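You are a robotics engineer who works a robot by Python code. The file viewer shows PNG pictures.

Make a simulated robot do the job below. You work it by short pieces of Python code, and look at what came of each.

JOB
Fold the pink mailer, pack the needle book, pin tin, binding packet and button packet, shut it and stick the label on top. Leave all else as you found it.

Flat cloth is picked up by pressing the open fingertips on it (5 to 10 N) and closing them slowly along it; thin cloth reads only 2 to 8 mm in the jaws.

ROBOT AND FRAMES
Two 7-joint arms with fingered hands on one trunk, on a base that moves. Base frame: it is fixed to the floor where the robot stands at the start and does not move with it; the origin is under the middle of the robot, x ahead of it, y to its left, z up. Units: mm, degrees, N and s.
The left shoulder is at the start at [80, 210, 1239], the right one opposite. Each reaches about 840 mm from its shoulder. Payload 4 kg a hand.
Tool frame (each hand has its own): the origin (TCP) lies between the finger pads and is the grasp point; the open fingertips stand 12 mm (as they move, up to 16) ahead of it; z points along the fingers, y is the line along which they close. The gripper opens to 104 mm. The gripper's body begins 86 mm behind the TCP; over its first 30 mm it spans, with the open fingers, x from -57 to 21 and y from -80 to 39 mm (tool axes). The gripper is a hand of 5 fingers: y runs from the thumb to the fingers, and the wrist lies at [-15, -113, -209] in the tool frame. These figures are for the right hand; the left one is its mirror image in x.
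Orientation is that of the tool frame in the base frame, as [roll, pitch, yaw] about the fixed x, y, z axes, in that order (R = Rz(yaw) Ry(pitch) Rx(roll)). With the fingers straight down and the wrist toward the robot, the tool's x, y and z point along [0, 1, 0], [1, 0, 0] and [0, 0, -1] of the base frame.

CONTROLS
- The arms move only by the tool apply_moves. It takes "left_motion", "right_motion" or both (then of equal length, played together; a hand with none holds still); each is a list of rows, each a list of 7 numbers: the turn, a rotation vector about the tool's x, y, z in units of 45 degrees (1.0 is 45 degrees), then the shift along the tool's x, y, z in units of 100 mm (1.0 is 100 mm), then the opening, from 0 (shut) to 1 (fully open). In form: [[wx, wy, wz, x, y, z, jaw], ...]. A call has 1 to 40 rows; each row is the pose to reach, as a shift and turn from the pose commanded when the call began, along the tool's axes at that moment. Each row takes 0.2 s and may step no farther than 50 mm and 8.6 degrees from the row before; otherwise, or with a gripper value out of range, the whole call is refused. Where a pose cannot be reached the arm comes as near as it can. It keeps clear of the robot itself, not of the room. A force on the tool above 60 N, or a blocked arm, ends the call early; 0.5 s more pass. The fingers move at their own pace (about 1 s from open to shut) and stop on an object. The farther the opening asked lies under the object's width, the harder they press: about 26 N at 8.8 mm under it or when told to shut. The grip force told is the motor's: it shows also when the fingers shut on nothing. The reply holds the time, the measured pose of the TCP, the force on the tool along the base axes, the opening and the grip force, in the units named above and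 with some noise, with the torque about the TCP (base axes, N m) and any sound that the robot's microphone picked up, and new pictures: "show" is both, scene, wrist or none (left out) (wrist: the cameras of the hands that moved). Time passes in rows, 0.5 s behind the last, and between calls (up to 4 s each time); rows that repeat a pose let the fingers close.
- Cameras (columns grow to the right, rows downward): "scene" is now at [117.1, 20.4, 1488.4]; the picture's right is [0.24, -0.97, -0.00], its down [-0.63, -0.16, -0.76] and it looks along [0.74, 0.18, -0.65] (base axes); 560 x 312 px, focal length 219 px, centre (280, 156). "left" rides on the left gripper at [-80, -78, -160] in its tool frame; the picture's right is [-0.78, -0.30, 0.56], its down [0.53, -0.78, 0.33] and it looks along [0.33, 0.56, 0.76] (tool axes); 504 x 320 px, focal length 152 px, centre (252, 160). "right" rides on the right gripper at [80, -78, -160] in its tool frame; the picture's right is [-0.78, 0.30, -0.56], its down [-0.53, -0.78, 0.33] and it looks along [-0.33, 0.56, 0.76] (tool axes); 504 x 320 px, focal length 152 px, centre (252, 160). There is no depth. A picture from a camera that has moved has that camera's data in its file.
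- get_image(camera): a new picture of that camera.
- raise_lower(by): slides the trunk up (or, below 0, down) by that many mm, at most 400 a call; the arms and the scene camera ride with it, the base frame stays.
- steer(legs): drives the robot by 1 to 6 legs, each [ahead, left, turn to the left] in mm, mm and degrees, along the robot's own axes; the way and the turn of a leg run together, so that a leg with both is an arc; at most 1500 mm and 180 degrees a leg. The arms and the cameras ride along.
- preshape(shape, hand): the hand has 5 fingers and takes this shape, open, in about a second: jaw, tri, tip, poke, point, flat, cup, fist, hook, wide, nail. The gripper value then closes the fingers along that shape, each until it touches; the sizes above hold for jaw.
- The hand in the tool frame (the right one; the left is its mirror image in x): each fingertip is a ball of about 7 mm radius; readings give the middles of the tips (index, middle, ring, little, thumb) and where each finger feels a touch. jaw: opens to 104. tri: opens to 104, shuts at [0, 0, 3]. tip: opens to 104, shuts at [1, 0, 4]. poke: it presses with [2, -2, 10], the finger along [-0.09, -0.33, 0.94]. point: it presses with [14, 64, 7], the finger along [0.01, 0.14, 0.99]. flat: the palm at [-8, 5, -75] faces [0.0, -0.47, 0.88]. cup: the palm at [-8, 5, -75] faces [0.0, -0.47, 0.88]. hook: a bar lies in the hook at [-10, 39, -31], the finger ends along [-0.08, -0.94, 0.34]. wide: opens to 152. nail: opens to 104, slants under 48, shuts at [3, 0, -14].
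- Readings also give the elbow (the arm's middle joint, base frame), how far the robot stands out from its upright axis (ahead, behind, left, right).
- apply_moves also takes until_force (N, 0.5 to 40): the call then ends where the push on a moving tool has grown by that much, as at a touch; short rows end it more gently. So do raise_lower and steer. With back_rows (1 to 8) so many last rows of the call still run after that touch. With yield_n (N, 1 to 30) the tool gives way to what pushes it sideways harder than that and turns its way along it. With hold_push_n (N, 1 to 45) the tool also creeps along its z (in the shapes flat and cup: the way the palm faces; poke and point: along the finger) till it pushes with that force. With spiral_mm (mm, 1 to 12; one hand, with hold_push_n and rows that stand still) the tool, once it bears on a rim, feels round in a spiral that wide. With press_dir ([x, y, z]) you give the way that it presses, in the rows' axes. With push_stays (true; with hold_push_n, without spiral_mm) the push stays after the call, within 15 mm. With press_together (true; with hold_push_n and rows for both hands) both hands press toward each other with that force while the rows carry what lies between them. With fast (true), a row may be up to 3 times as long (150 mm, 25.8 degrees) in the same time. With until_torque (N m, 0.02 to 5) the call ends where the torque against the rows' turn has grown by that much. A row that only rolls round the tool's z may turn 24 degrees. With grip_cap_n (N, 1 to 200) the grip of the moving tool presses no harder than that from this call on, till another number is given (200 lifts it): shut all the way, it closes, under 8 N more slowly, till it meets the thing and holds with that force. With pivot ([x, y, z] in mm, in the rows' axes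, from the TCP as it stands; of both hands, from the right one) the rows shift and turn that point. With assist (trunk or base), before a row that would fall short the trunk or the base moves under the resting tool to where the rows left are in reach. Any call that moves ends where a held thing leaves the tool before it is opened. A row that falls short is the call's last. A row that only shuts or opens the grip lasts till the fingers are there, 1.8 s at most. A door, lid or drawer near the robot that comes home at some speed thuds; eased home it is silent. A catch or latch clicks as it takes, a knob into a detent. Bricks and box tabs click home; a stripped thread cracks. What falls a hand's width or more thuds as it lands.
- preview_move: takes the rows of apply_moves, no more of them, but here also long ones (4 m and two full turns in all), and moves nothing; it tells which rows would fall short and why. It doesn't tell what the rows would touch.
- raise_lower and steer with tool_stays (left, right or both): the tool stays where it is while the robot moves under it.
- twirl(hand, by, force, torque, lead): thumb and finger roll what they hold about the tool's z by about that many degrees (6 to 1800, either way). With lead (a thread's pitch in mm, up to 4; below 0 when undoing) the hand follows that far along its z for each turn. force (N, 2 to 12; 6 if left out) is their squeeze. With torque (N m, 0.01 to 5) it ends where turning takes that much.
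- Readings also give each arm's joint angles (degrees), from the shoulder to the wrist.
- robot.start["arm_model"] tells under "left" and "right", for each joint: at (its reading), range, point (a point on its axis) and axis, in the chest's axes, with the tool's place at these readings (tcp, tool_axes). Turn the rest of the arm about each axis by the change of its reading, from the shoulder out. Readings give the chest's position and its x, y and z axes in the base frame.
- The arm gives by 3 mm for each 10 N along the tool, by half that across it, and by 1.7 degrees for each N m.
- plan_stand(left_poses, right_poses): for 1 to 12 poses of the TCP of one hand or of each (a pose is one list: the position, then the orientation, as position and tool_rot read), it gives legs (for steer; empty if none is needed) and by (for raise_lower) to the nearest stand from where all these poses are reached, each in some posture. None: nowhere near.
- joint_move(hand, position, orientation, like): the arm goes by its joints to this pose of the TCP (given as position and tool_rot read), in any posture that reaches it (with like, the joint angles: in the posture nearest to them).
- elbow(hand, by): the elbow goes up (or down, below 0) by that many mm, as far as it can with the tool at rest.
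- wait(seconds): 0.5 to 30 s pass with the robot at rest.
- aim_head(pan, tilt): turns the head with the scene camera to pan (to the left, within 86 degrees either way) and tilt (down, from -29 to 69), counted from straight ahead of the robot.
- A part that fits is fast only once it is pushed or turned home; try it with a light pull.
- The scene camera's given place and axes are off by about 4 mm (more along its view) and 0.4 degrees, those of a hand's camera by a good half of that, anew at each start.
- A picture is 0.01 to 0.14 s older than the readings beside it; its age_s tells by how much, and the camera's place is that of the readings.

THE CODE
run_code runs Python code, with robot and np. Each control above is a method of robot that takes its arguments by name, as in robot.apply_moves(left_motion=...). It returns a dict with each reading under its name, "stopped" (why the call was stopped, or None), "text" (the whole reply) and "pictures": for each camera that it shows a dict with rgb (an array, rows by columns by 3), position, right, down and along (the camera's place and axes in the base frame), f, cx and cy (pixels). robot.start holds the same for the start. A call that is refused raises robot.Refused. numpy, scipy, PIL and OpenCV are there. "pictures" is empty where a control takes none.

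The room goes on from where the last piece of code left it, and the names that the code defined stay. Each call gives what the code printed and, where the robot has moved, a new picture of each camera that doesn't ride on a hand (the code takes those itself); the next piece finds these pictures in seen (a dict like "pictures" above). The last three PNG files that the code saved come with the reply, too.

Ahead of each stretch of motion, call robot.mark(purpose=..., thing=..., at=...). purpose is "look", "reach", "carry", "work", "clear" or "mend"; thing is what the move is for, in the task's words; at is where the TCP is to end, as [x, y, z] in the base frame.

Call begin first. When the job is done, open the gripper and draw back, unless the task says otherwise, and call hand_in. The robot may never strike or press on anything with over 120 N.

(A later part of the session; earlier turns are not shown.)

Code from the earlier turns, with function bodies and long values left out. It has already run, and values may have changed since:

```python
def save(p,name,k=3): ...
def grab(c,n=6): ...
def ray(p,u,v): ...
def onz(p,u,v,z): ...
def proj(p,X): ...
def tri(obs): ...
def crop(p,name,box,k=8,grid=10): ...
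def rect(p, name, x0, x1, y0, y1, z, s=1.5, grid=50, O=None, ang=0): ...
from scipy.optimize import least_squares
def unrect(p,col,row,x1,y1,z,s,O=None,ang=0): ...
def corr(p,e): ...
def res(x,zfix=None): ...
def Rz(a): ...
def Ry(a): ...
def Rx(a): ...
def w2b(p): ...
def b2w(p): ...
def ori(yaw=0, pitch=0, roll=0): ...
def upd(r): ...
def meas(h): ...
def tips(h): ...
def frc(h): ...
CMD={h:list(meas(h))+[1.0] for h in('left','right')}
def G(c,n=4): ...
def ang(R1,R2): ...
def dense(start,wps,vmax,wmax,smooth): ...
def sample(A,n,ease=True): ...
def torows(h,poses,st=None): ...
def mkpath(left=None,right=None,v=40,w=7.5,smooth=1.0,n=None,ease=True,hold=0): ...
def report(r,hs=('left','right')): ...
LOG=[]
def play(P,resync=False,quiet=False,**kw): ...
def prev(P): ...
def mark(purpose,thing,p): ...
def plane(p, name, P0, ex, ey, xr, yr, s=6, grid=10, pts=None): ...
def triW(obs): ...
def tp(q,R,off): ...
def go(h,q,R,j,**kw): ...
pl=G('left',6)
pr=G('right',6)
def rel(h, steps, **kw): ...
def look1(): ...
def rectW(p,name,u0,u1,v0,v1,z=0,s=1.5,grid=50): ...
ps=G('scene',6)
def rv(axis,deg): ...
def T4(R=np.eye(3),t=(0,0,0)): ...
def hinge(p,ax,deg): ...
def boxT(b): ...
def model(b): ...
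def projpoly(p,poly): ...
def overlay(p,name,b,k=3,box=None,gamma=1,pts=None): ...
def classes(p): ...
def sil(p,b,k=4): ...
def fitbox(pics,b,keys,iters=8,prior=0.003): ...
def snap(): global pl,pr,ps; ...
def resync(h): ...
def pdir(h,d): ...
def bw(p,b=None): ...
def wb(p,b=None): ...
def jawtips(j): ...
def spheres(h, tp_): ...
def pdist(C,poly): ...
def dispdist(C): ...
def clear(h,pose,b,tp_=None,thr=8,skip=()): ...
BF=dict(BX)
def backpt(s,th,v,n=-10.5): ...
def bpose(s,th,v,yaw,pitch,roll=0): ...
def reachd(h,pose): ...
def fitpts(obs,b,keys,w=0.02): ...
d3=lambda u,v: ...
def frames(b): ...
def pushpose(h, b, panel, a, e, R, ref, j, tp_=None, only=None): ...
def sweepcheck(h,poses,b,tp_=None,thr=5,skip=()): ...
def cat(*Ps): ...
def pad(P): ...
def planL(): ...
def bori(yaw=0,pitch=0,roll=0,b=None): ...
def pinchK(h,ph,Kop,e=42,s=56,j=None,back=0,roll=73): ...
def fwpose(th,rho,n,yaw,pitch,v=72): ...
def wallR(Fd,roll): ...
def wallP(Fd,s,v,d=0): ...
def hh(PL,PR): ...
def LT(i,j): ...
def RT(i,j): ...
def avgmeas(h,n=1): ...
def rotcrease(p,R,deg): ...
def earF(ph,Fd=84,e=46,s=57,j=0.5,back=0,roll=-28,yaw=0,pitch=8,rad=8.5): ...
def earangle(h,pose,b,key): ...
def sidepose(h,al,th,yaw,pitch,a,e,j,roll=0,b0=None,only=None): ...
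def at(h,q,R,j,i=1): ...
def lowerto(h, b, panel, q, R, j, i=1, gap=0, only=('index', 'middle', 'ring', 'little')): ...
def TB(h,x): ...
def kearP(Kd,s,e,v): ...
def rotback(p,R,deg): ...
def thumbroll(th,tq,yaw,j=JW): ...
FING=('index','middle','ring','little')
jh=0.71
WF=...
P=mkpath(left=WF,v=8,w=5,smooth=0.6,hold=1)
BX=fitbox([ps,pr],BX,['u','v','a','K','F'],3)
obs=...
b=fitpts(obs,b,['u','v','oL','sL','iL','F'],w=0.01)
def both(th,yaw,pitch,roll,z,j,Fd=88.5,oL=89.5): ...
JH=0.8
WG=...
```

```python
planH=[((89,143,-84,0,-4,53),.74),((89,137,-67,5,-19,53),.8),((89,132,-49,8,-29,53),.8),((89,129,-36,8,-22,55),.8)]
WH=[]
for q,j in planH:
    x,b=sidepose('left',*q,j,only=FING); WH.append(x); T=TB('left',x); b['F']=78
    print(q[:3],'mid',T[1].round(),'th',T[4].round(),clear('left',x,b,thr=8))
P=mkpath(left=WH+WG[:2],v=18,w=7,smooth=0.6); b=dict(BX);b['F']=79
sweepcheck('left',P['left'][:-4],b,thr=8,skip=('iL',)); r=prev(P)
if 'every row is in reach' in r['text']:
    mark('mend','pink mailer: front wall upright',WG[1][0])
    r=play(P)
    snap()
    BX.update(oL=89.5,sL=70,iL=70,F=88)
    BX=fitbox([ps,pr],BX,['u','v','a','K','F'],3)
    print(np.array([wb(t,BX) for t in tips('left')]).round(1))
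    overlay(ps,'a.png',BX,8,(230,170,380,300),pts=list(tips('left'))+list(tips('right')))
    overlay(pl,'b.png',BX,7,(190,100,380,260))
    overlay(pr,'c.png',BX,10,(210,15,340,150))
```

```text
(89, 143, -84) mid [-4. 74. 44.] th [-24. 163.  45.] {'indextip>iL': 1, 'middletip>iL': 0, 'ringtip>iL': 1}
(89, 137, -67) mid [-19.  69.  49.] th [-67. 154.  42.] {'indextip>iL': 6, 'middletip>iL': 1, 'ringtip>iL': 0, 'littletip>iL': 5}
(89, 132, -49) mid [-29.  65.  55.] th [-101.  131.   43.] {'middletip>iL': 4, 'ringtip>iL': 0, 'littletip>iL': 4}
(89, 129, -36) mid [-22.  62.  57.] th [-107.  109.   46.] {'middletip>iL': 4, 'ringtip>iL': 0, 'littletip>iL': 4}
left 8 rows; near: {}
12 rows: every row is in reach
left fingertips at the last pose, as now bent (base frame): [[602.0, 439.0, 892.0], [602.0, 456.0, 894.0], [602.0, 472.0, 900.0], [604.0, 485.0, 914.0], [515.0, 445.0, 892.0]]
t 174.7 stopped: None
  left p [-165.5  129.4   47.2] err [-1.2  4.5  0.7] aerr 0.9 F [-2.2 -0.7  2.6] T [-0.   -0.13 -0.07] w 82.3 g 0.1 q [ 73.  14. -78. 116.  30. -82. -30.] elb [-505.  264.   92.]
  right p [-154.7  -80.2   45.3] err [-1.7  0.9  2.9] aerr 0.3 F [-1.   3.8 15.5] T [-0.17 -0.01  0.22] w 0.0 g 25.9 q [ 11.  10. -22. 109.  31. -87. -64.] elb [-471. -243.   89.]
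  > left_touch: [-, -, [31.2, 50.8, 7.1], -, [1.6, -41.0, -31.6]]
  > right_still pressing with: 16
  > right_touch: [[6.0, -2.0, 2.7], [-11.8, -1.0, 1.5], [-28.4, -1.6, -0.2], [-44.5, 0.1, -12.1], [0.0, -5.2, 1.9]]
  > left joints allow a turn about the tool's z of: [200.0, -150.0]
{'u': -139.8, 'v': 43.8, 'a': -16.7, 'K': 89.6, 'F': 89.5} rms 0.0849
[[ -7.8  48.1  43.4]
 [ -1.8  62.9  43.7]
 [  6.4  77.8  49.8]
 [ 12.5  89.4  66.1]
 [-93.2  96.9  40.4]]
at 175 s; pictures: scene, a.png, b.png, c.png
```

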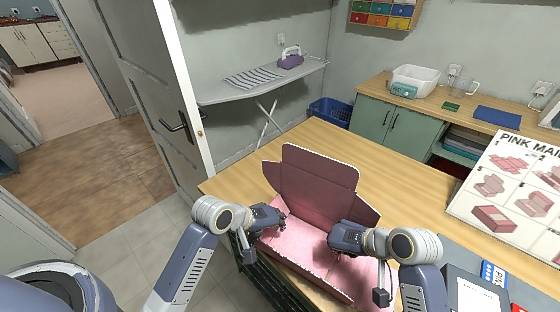

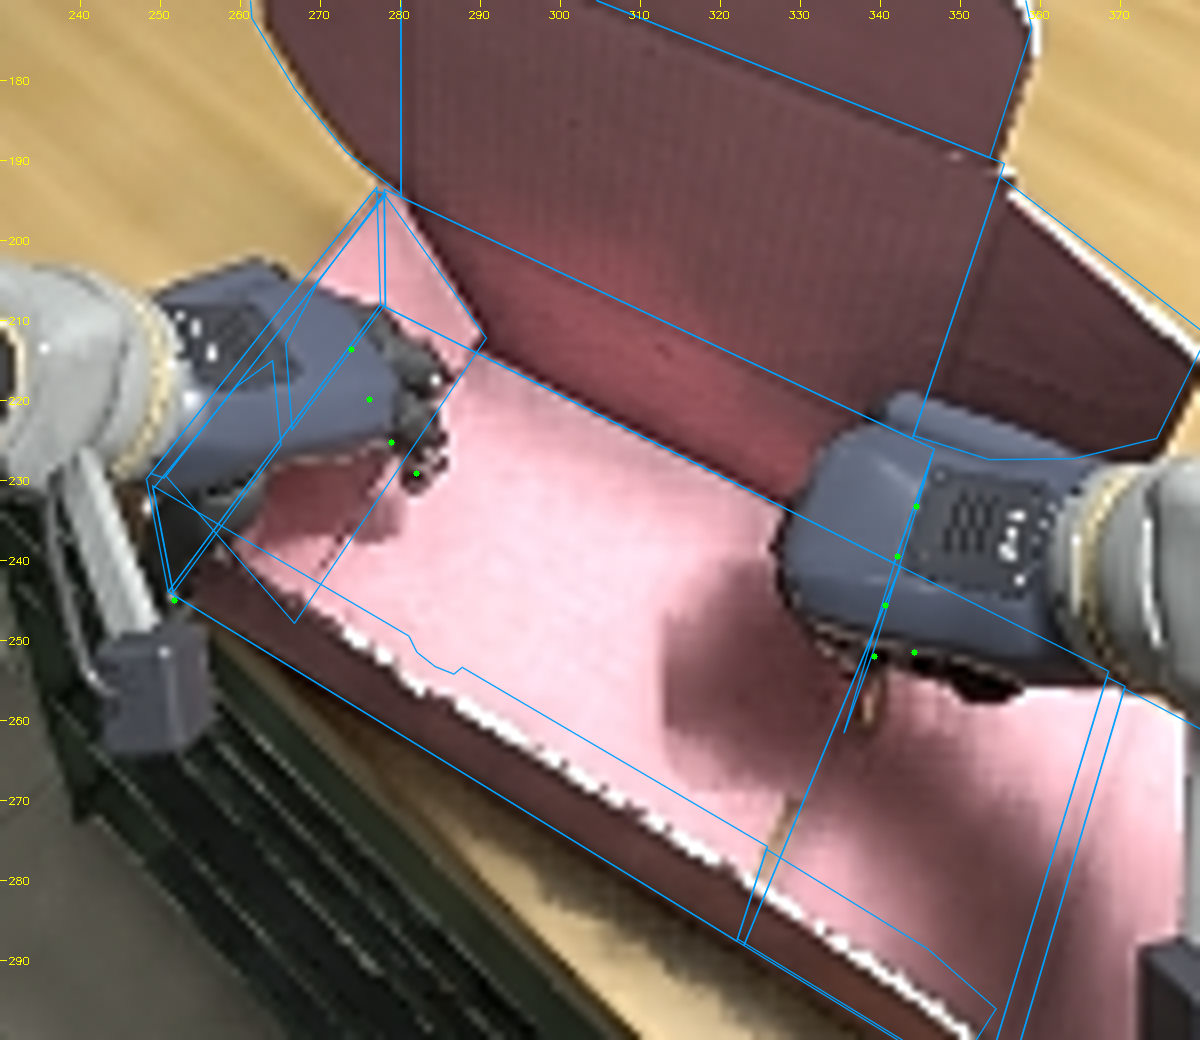

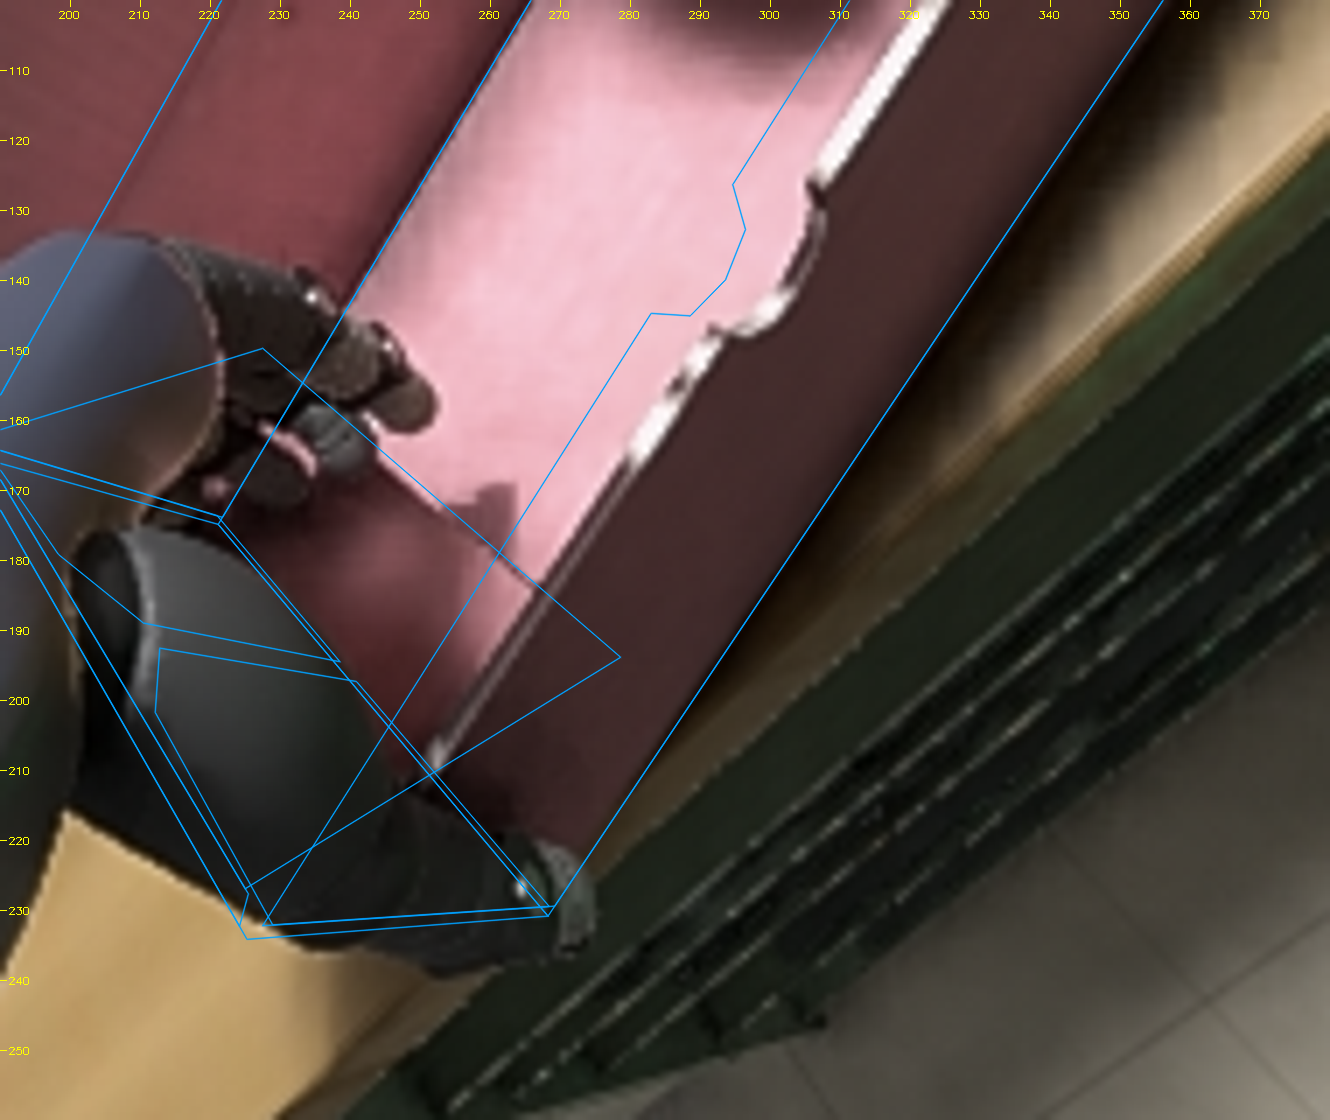

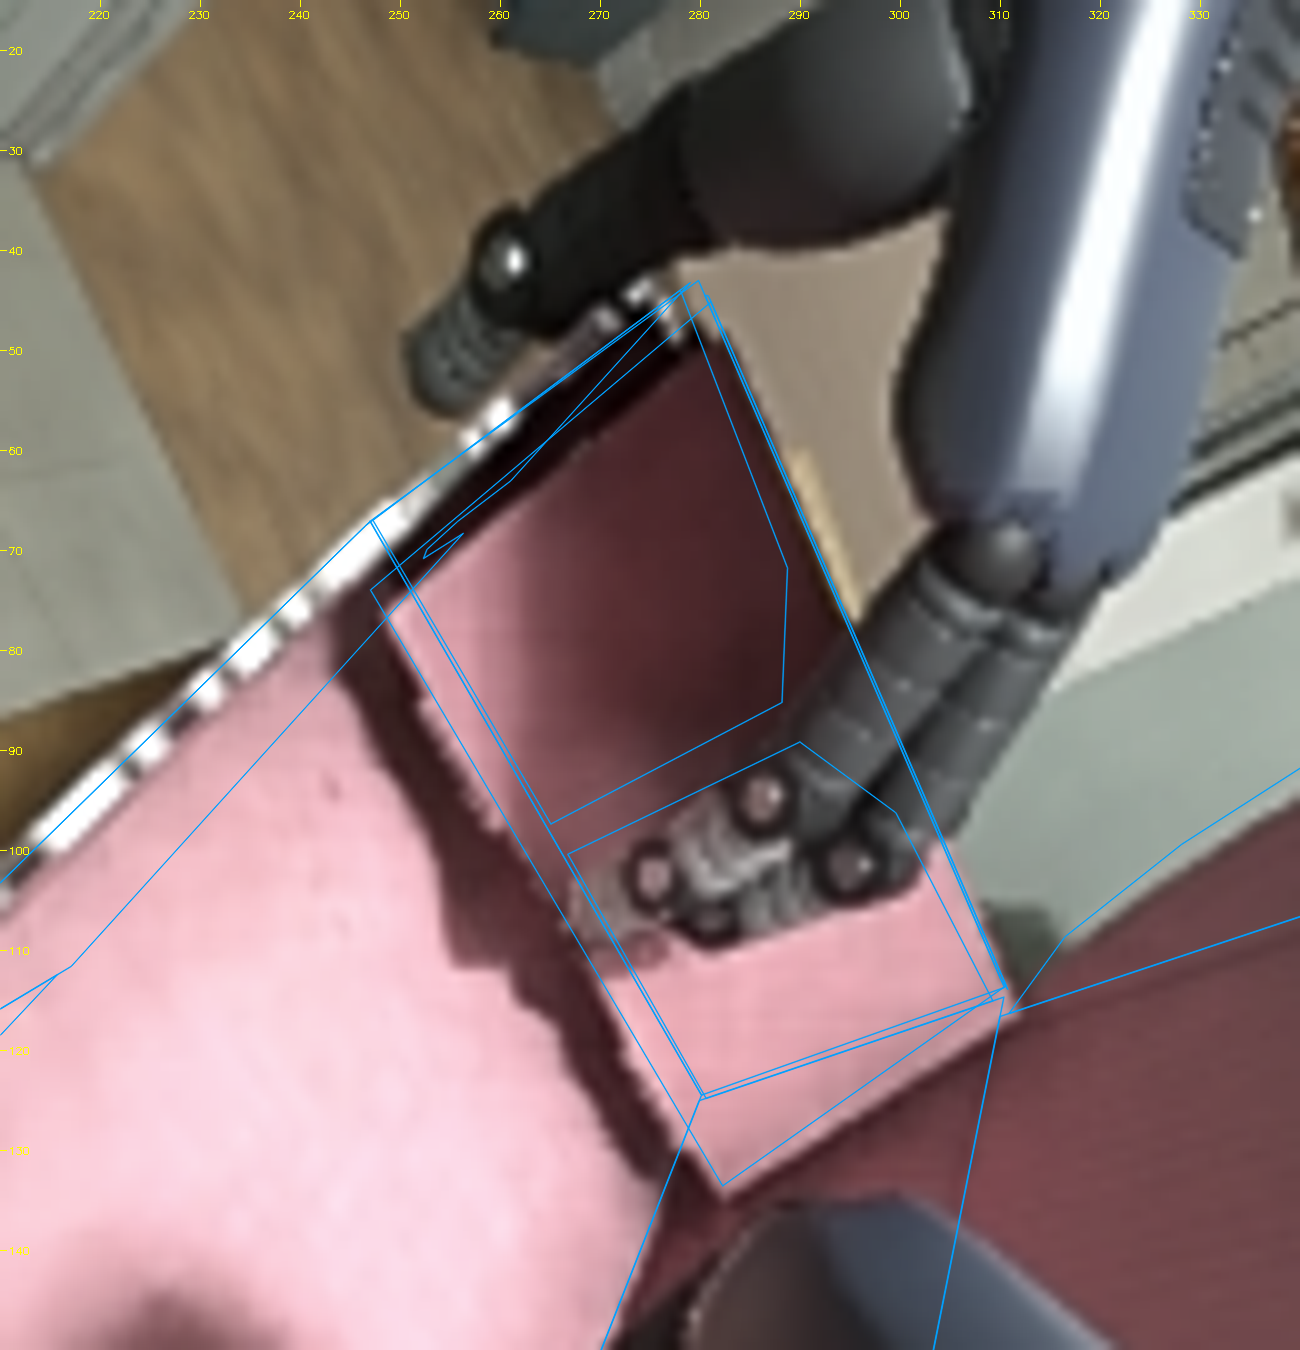

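```python
p0,R0,_=CMD['right']
r=play({'right':[[p0,R0,0.0]]*3},hold_push_n=23,press_dir=pdir('right',[0,0,-1]),push_stays=True,quiet=True)
print(frc('right'))
BX['F']=83; BF.update(u=BX['u'],v=BX['v'],a=BX['a'])
p,R=meas('left'); CMD['left'][0]=CMD['left'][0]+np.array([-0.8,4.3,0.2]); CMD['left'][1]=R
print(wb(CMD['left'][0],BF))
xa=both(112,-28,11,0,66,JH,Fd=84); xb=both(108,-28,12,0,70,JH,Fd=89)
P=mkpath(left=[xa,xb],v=12,w=5,smooth=0.5,hold=1)
r=play(P)
snap()
BX.update(oL=89.5,sL=54,iL=54,F=88)
BX=fitbox([ps,pr],BX,['u','v','a','K'],3)
print(np.array([wb(t,BX) for t in tips('left')]).round(1))
overlay(ps,'a.png',BX,8,(230,170,380,300),pts=list(tips('left'))+list(tips('right')))
overlay(pl,'b.png',BX,7,(190,100,380,260))
overlay(pr,'c.png',BX,10,(210,15,340,150))
```

```text
[-0.6031036   4.64717829 20.9       ]
[-48.85953953  74.53903891  45.2       ]
112 (-28, 11, 0) tcp (np.float64(-49.25), np.float64(73.25), 66) ringtip [ 7. 75. 75.] thumb at [-91.  96.  55.] idx [-10.  46.  72.] {'thumb>front': 3, 'thumbtip>front': -1, 'middletip>iL': 1, 'ringtip>iL': -1}
108 (-28, 12, 0) tcp (np.float64(-44.75), np.float64(79.25), 70) ringtip [11. 81. 80.] thumb at [-86. 101.  58.] idx [-6. 52. 77.] {'thumb>front': 5, 'thumbtip>front': -1, 'indextip>iL': 5, 'middletip>iL': 0, 'ringtip>iL': -1}
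t 178.1 stopped: None
  left p [-159.5  132.    70.8] err [ 0.3 -0.5 -0.7] aerr 0.7 F [-0.5 -0.2  0.1] T [ 0.01 -0.01  0.03] w 78.8 g 0.6 q [ 78.  14. -73. 115.  46. -80. -38.] elb [-514.  262.   94.]
  right p [-155.6  -79.7   44.9] err [-0.9  0.7  5.9] aerr 0.4 F [-1.4  2.2 22.8] T [-0.12 -0.04  0.14] w 0.0 g 26.2 q [ 11.  10. -22. 109.  31. -86. -64.] elb [-475. -241.   89.]
  > left_touch: [-, -, [31.3, 40.6, 8.2], -, [2.2, -42.1, 4.5]]
  > right_still pressing with: 23
  > right_touch: [[6.2, -1.9, 3.2], [-11.0, -0.7, 2.5], [-28.6, -0.5, -0.3], [-44.4, -1.3, -12.1], [0.0, -3.6, 1.3]]
  > left joints allow a turn about the tool's z of: [190.0, -150.0]
{'u': -137.0, 'v': 42.2, 'a': -17.5, 'K': 89.6} rms 0.0901
[[-12.2  54.1  73.6]
 [ -3.2  68.7  74.4]
 [ -1.1  85.   76.8]
 [  5.5  99.4  89.9]
 [-91.7  99.9  56.2]]
at 178 s; pictures: scene, a.png, b.png, c.png
```

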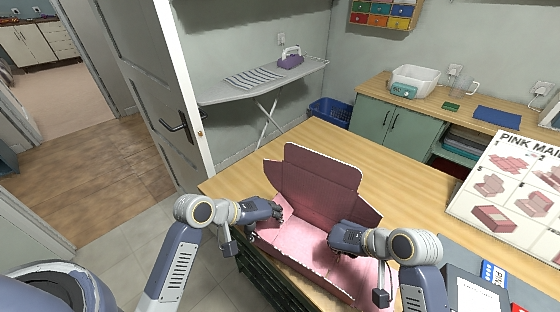

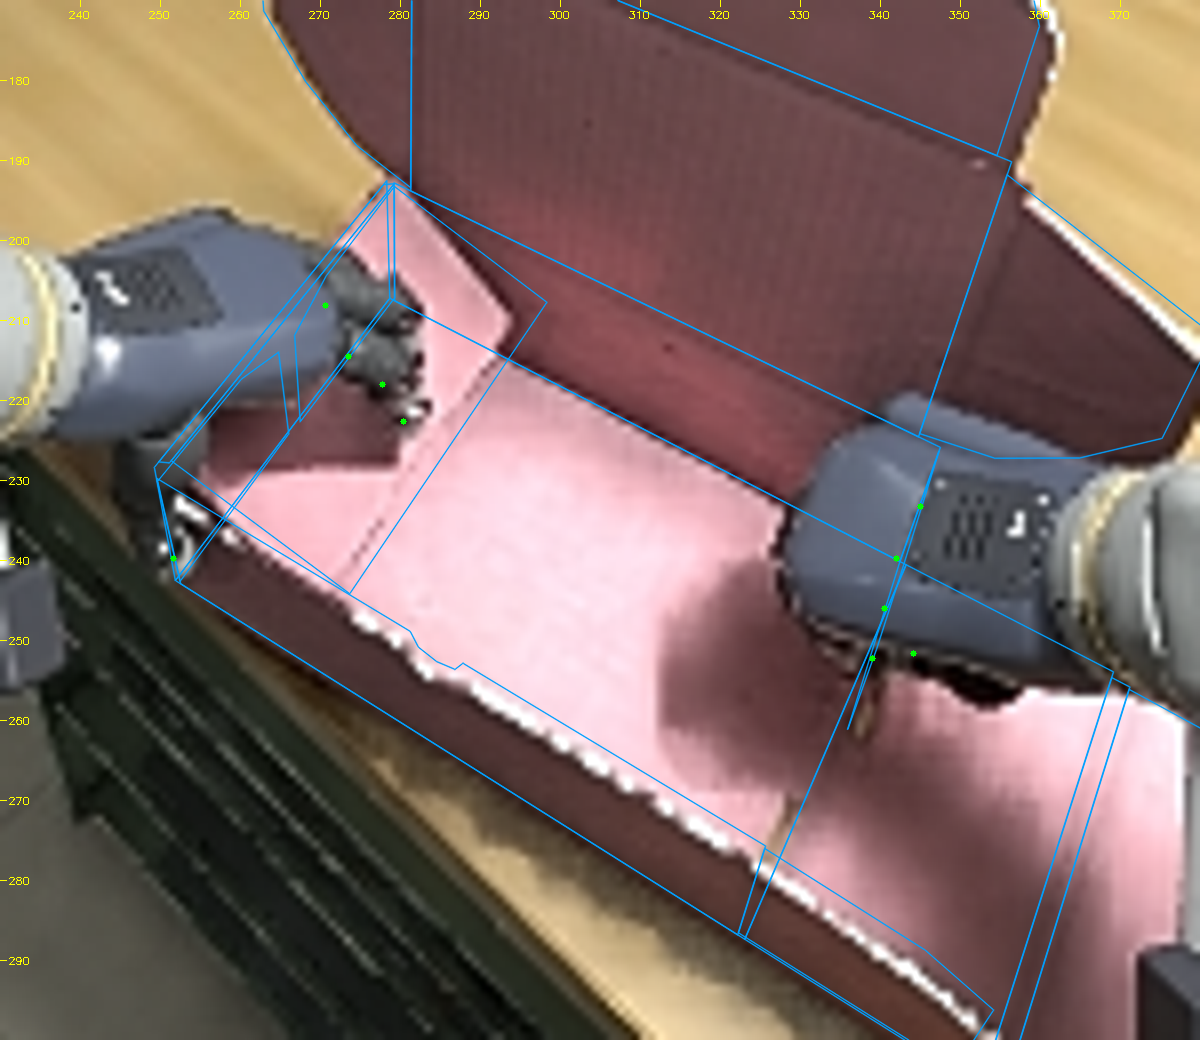

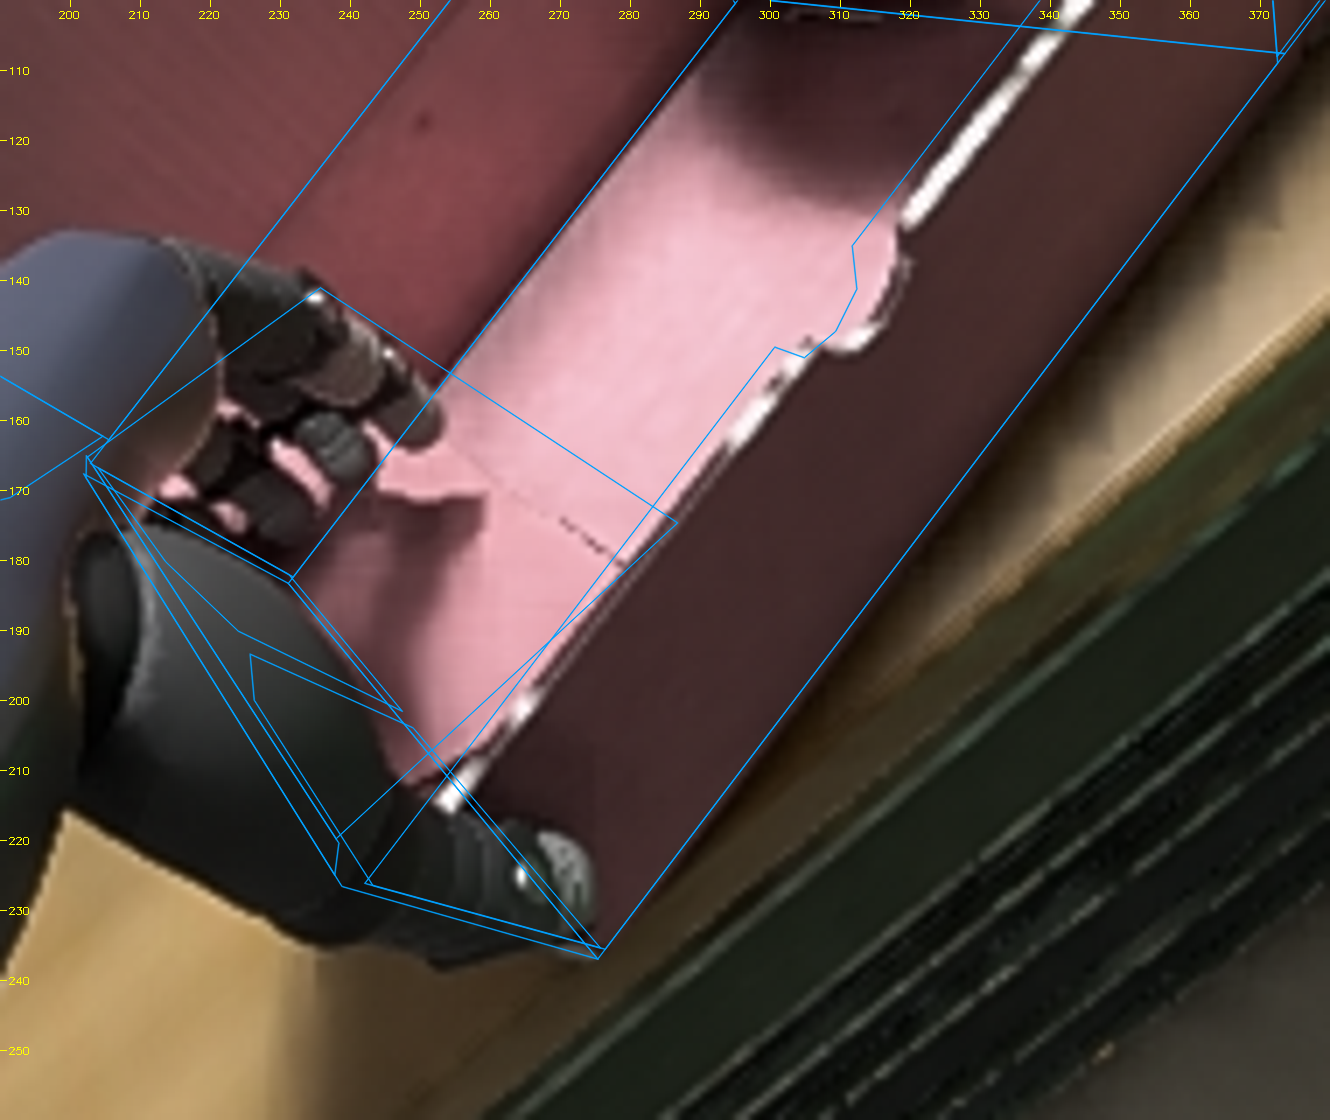

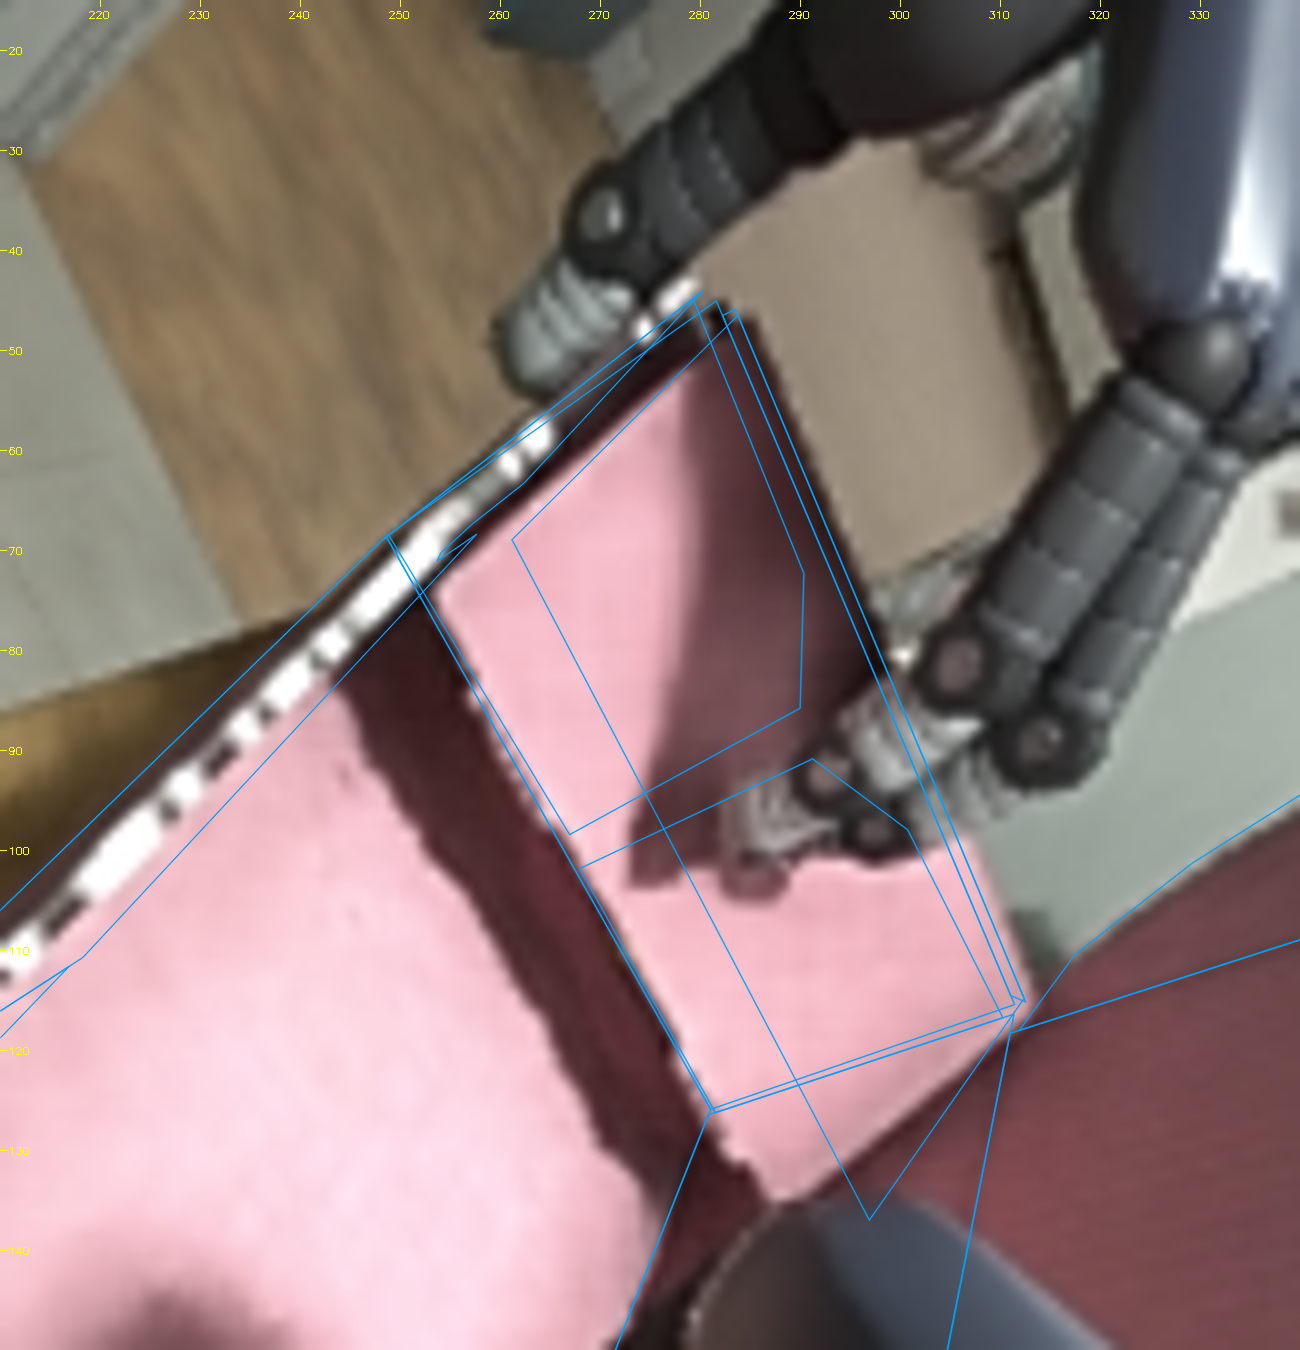

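```python
snap()
overlay(ps,'a.png',None,8,(230,135,410,312))
overlay(pr,'c.png',None,4,(80,20,380,320))
print(LOG[-1][:600])
```

```text
time: 178.1
left_position: [560.7, 450.7, 920.8]
left_tool_rot: [168.5, -0.1, 88.5]
left_force: [-0.2, -0.5, 0.1]
left_torque: [0.01, 0.0, 0.03]
left_width: 78.8
left_grasp_force: 0.6
left_shape: jaw
left_fingertips: [[-5.7, 43.5, 4.5], [11.4, 45.1, 4.0], [26.9, 40.2, 0.6], [42.7, 42.2, -12.4], [-0.7, -49.7, 3.3]]
left_touch: [-, -, [31.3, 40.6, 8.2], -, [2.2, -42.1, 4.5]]
left_joint angles: [78.1, 13.7, -73.2, 114.9, 45.8, -80.1, -37.5]
left_elbow: [211.7, 305.2, 943.6]
right_position: [707.4, 298.0, 894.9]
right_tool_rot: [179.6, 17.4, -149.8]
right_force: [-2.5, 0.7, 22.8]
right_still press
at 178 s; pictures: a.png, c.png
```

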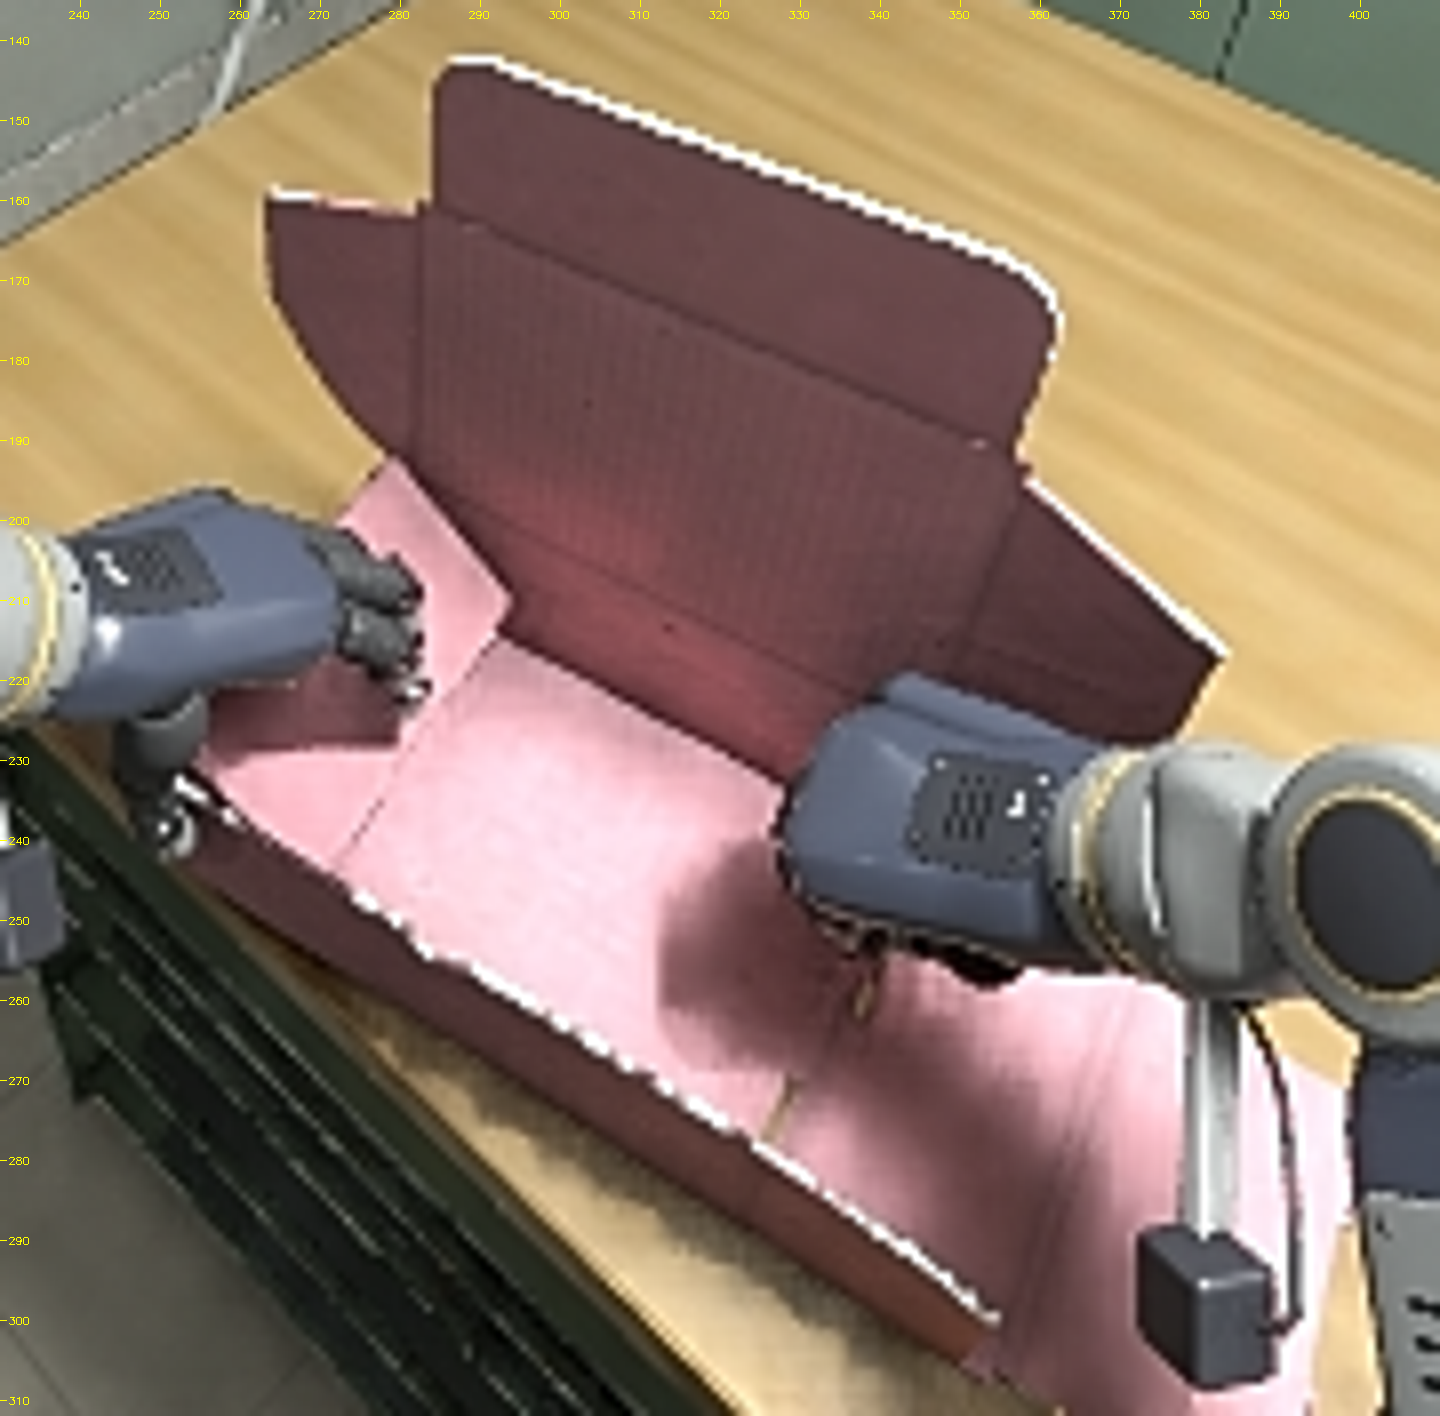

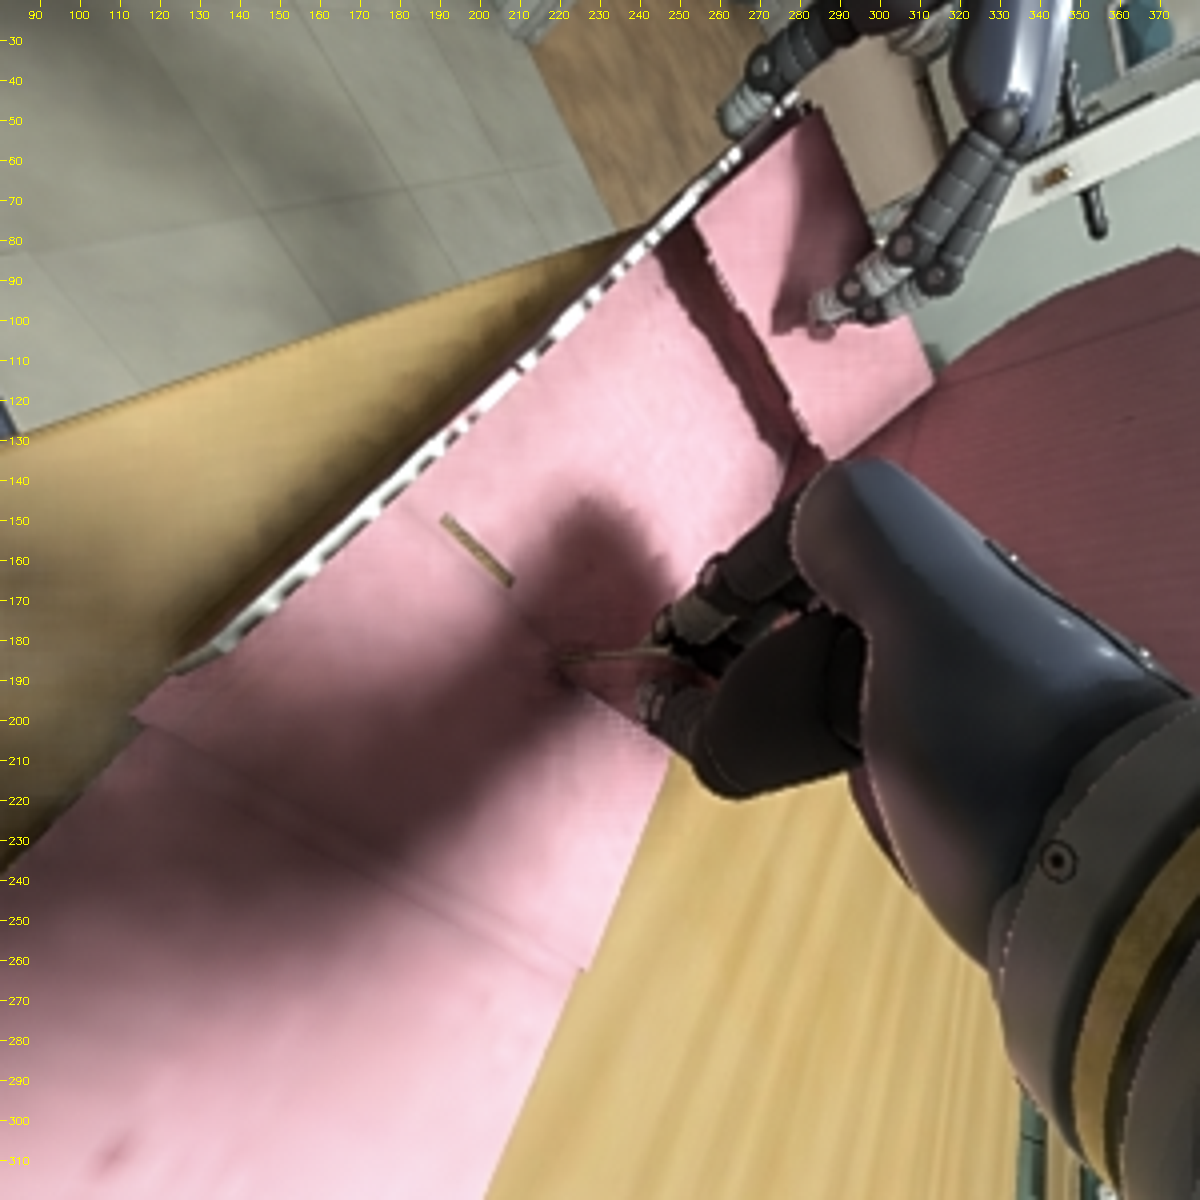

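```python
def fitlines(L,b,keys,pts=(),w=0.02):
    b=dict(b); x0=np.array([b[k] for k in keys],float)
    def f(x):
        bb=dict(b);bb.update(zip(keys,x)); m=model(bb); o=[]
        for p,n,i,j,uvs in L:
            A=proj(p,w2b(m[n][i]));B=proj(p,w2b(m[n][j])); d=(B-A)/np.linalg.norm(B-A)
            for uv in uvs: q=np.array(uv)-A; o.append(q[0]*d[1]-q[1]*d[0])
        for p,n,i,uv in pts: o+=list(proj(p,w2b(m[n][i]))-np.array(uv))
        return np.r_[o,w*(x-x0)]
    s=least_squares(f,x0,loss='soft_l1'); b.update(zip(keys,[float(v) for v in s.x]))
    print({k:round(b[k],1) for k in keys},'res',s.fun[:-len(keys)].round(1)); return b
L=[(ps,'front',2,8,[(275,247.3),(290,256.8),(305,265.6),(320,275.3)]),(ps,'front',0,1,[(262,249),(290,266.8),(320,285.3)]),(ps,'back',0,3,[(293,215),(327,233.5)]),
   (pr,'front',2,8,[(200,124),(250,71),(170,151)]),(pr,'front',0,1,[(175,140.5),(220,99.5)])]
pts=[(pr,'oR',3,(112.5,198)),(pr,'oR',2,(226.5,262.5)),(ps,'lid',2,(282.3,160.5)),(ps,'lid',1,(358.5,193.5)),(pr,'iL',3,(253,74.5)),(pr,'iL',2,(287.5,135.3)),(pr,'iL',1,(313.3,115.5)),(ps,'iL',2,(294.3,210.3))]
b=dict(BX);b.update(sL=58,iL=68,F=85)
b=fitlines(L,b,['u','v','a','F','K','oL','iL'],pts)
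print(np.array([wb(t,b) for t in tips('left')]).round(1))
```

```text
{'u': -137.8, 'v': 37.7, 'a': -17.9, 'F': 85.0, 'K': 91.0, 'oL': 84.8, 'iL': 75.7} res [-0.6 -0.8 -0.5 -0.8  0.5  0.4 -0.2  0.6  1.2  2.  -0.5  0.  -0.6 -2.
  0.6  0.5 -0.2  0.5 -0.1  0.5 -0.8 -0.9 -0.3 -0.5 -0.1  0.8 -0.8 -0.5
 -0.1 -0.1]
[[-13.2  58.6  73.6]
 [ -4.3  73.3  74.4]
 [ -2.3  89.6  76.8]
 [  4.1 104.   89.9]
 [-93.  103.8  56.2]]
at 178 s; pictures: none, as the robot has not moved
```

```python
BX.update(u=-137.6,v=39.5,a=-17.9,F=85,K=91,oL=85.5,sL=58,iL=75); BF.update(u=-137.6,v=39.5,a=-17.9)
print(wb(CMD['left'][0],BF),TB('left',CMD['left']).round())
JH=1.0
WG=[both(138,-24,6,3,52,0.92,Fd=87,oL=87),both(148,-21,1,8,40,JH,Fd=88,oL=88),both(158,-19,-2,13,31,JH,Fd=88.5,oL=89),both(168,-18,-3,16,27,JH,Fd=89,oL=89.5)]
P=mkpath(left=WG,v=12,w=5,smooth=0.6,hold=2); r=prev(P)
mark('work','pink mailer: left inner wall',WG[-1][0])
r=play(P,until_force=11)
snap()
BX.update(oL=89.5,sL=84,iL=84,F=88)
BX=fitbox([ps,pr],BX,['u','v','a','K'],3)
print(np.array([wb(t,BX) for t in tips('left')]).round(1))
overlay(ps,'a.png',BX,8,(230,170,380,300),pts=list(tips('left'))+list(tips('right')))
overlay(pl,'b.png',BX,7,(190,100,380,260))
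overlay(pr,'c.png',BX,10,(210,15,340,150))
```

```text
[-49.71968059  81.70258149  70.        ] [[-10.  55.  77.]
 [ -2.  70.  76.]
 [  6.  85.  80.]
 [  8. 101.  97.]
 [-92. 103.  58.]]
138 (-24, 6, 3) tcp (np.float64(-38.25), np.float64(80.25), 52) ringtip [24. 83. 59.] thumb at [-88. 103.  44.] idx [ 9. 53. 54.] {'thumb>front': -1, 'thumbtip>front': -1, 'thumbtip>eFL': 5, 'ringtip>iL': -1, 'littletip>iL': 2}
148 (-21, 1, 8) tcp (np.float64(-41.0), np.float64(76.5), 40) ringtip [25. 81. 45.] thumb at [-88.  85.  77.] idx [11. 50. 37.] {'thumb>front': -1, 'ringtip>iL': -1, 'littletip>iL': 1}
158 (-19, -2, 13) tcp (np.float64(-43.25), np.float64(77.25), 31) littletip [24. 94. 57.] thumb at [-87.  75.  79.] idx [10. 54. 25.] {'thumb>front': -1, 'ringtip>iL': 0, 'little>iL': 4, 'littletip>iL': -1}
168 (-18, -3, 16) tcp (np.float64(-44.5), np.float64(81.0), 27) littletip [22. 98. 54.] thumb at [-86.  71.  84.] idx [ 9. 59. 20.] {'thumb>front': -1, 'ringtip>iL': 4, 'little>iL': 2, 'littletip>iL': -1}
9 rows: every row is in reach
left fingertips at the last pose, as now bent (base frame): [[610.0, 454.0, 870.0], [609.0, 470.0, 874.0], [602.0, 484.0, 883.0], [604.0, 495.0, 899.0], [517.0, 445.0, 878.0]]
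t 180.9 stopped: None
  left p [-153.3  128.5   28. ] err [ 1.7 -1.8 -0.5] aerr 0.3 F [-1.  -2.7  2.8] T [-0.03 -0.08 -0.17] w 93.5 g 0.1 q [ 68.  12. -85. 115.   8. -79. -20.] elb [-501.  254.   95.]
  right p [-155.5  -79.5   44.9] err [-0.9  0.9  5.9] aerr 0.1 F [-0.8  3.4 23.1] T [-0.13 -0.03  0.19] w 0.0 g 25.9 q [ 11.  10. -22. 109.  31. -86. -65.] elb [-474. -241.   92.]
  > left_mean force: [0.74, -1.39, 1.73]
  > left_touch: [-, -, [32.4, 60.0, 5.2], [47.4, 56.3, -16.1], [-2.1, -34.9, -53.0]]
  > right_mean force: [-3.22, 2.38, 22.1]
  > right_still pressing with: 23
  > right_touch: [[5.6, -1.7, 4.2], [-12.6, -1.2, 2.0], [-28.3, -1.5, -0.3], [-43.7, 0.0, -12.0], [0.0, -4.0, 2.4]]
  > left joints allow a turn about the tool's z of: [210.0, -140.0]
{'u': -134.9, 'v': 42.8, 'a': -18.2, 'K': 90.9} rms 0.0891
[[  9.8  54.   19.2]
 [ 15.9  69.7  22.6]
 [ 20.2  82.9  30.9]
 [ 23.8  92.2  54.3]
 [-98.1  91.2  27.4]]
at 183 s; pictures: scene, a.png, b.png, c.png
```

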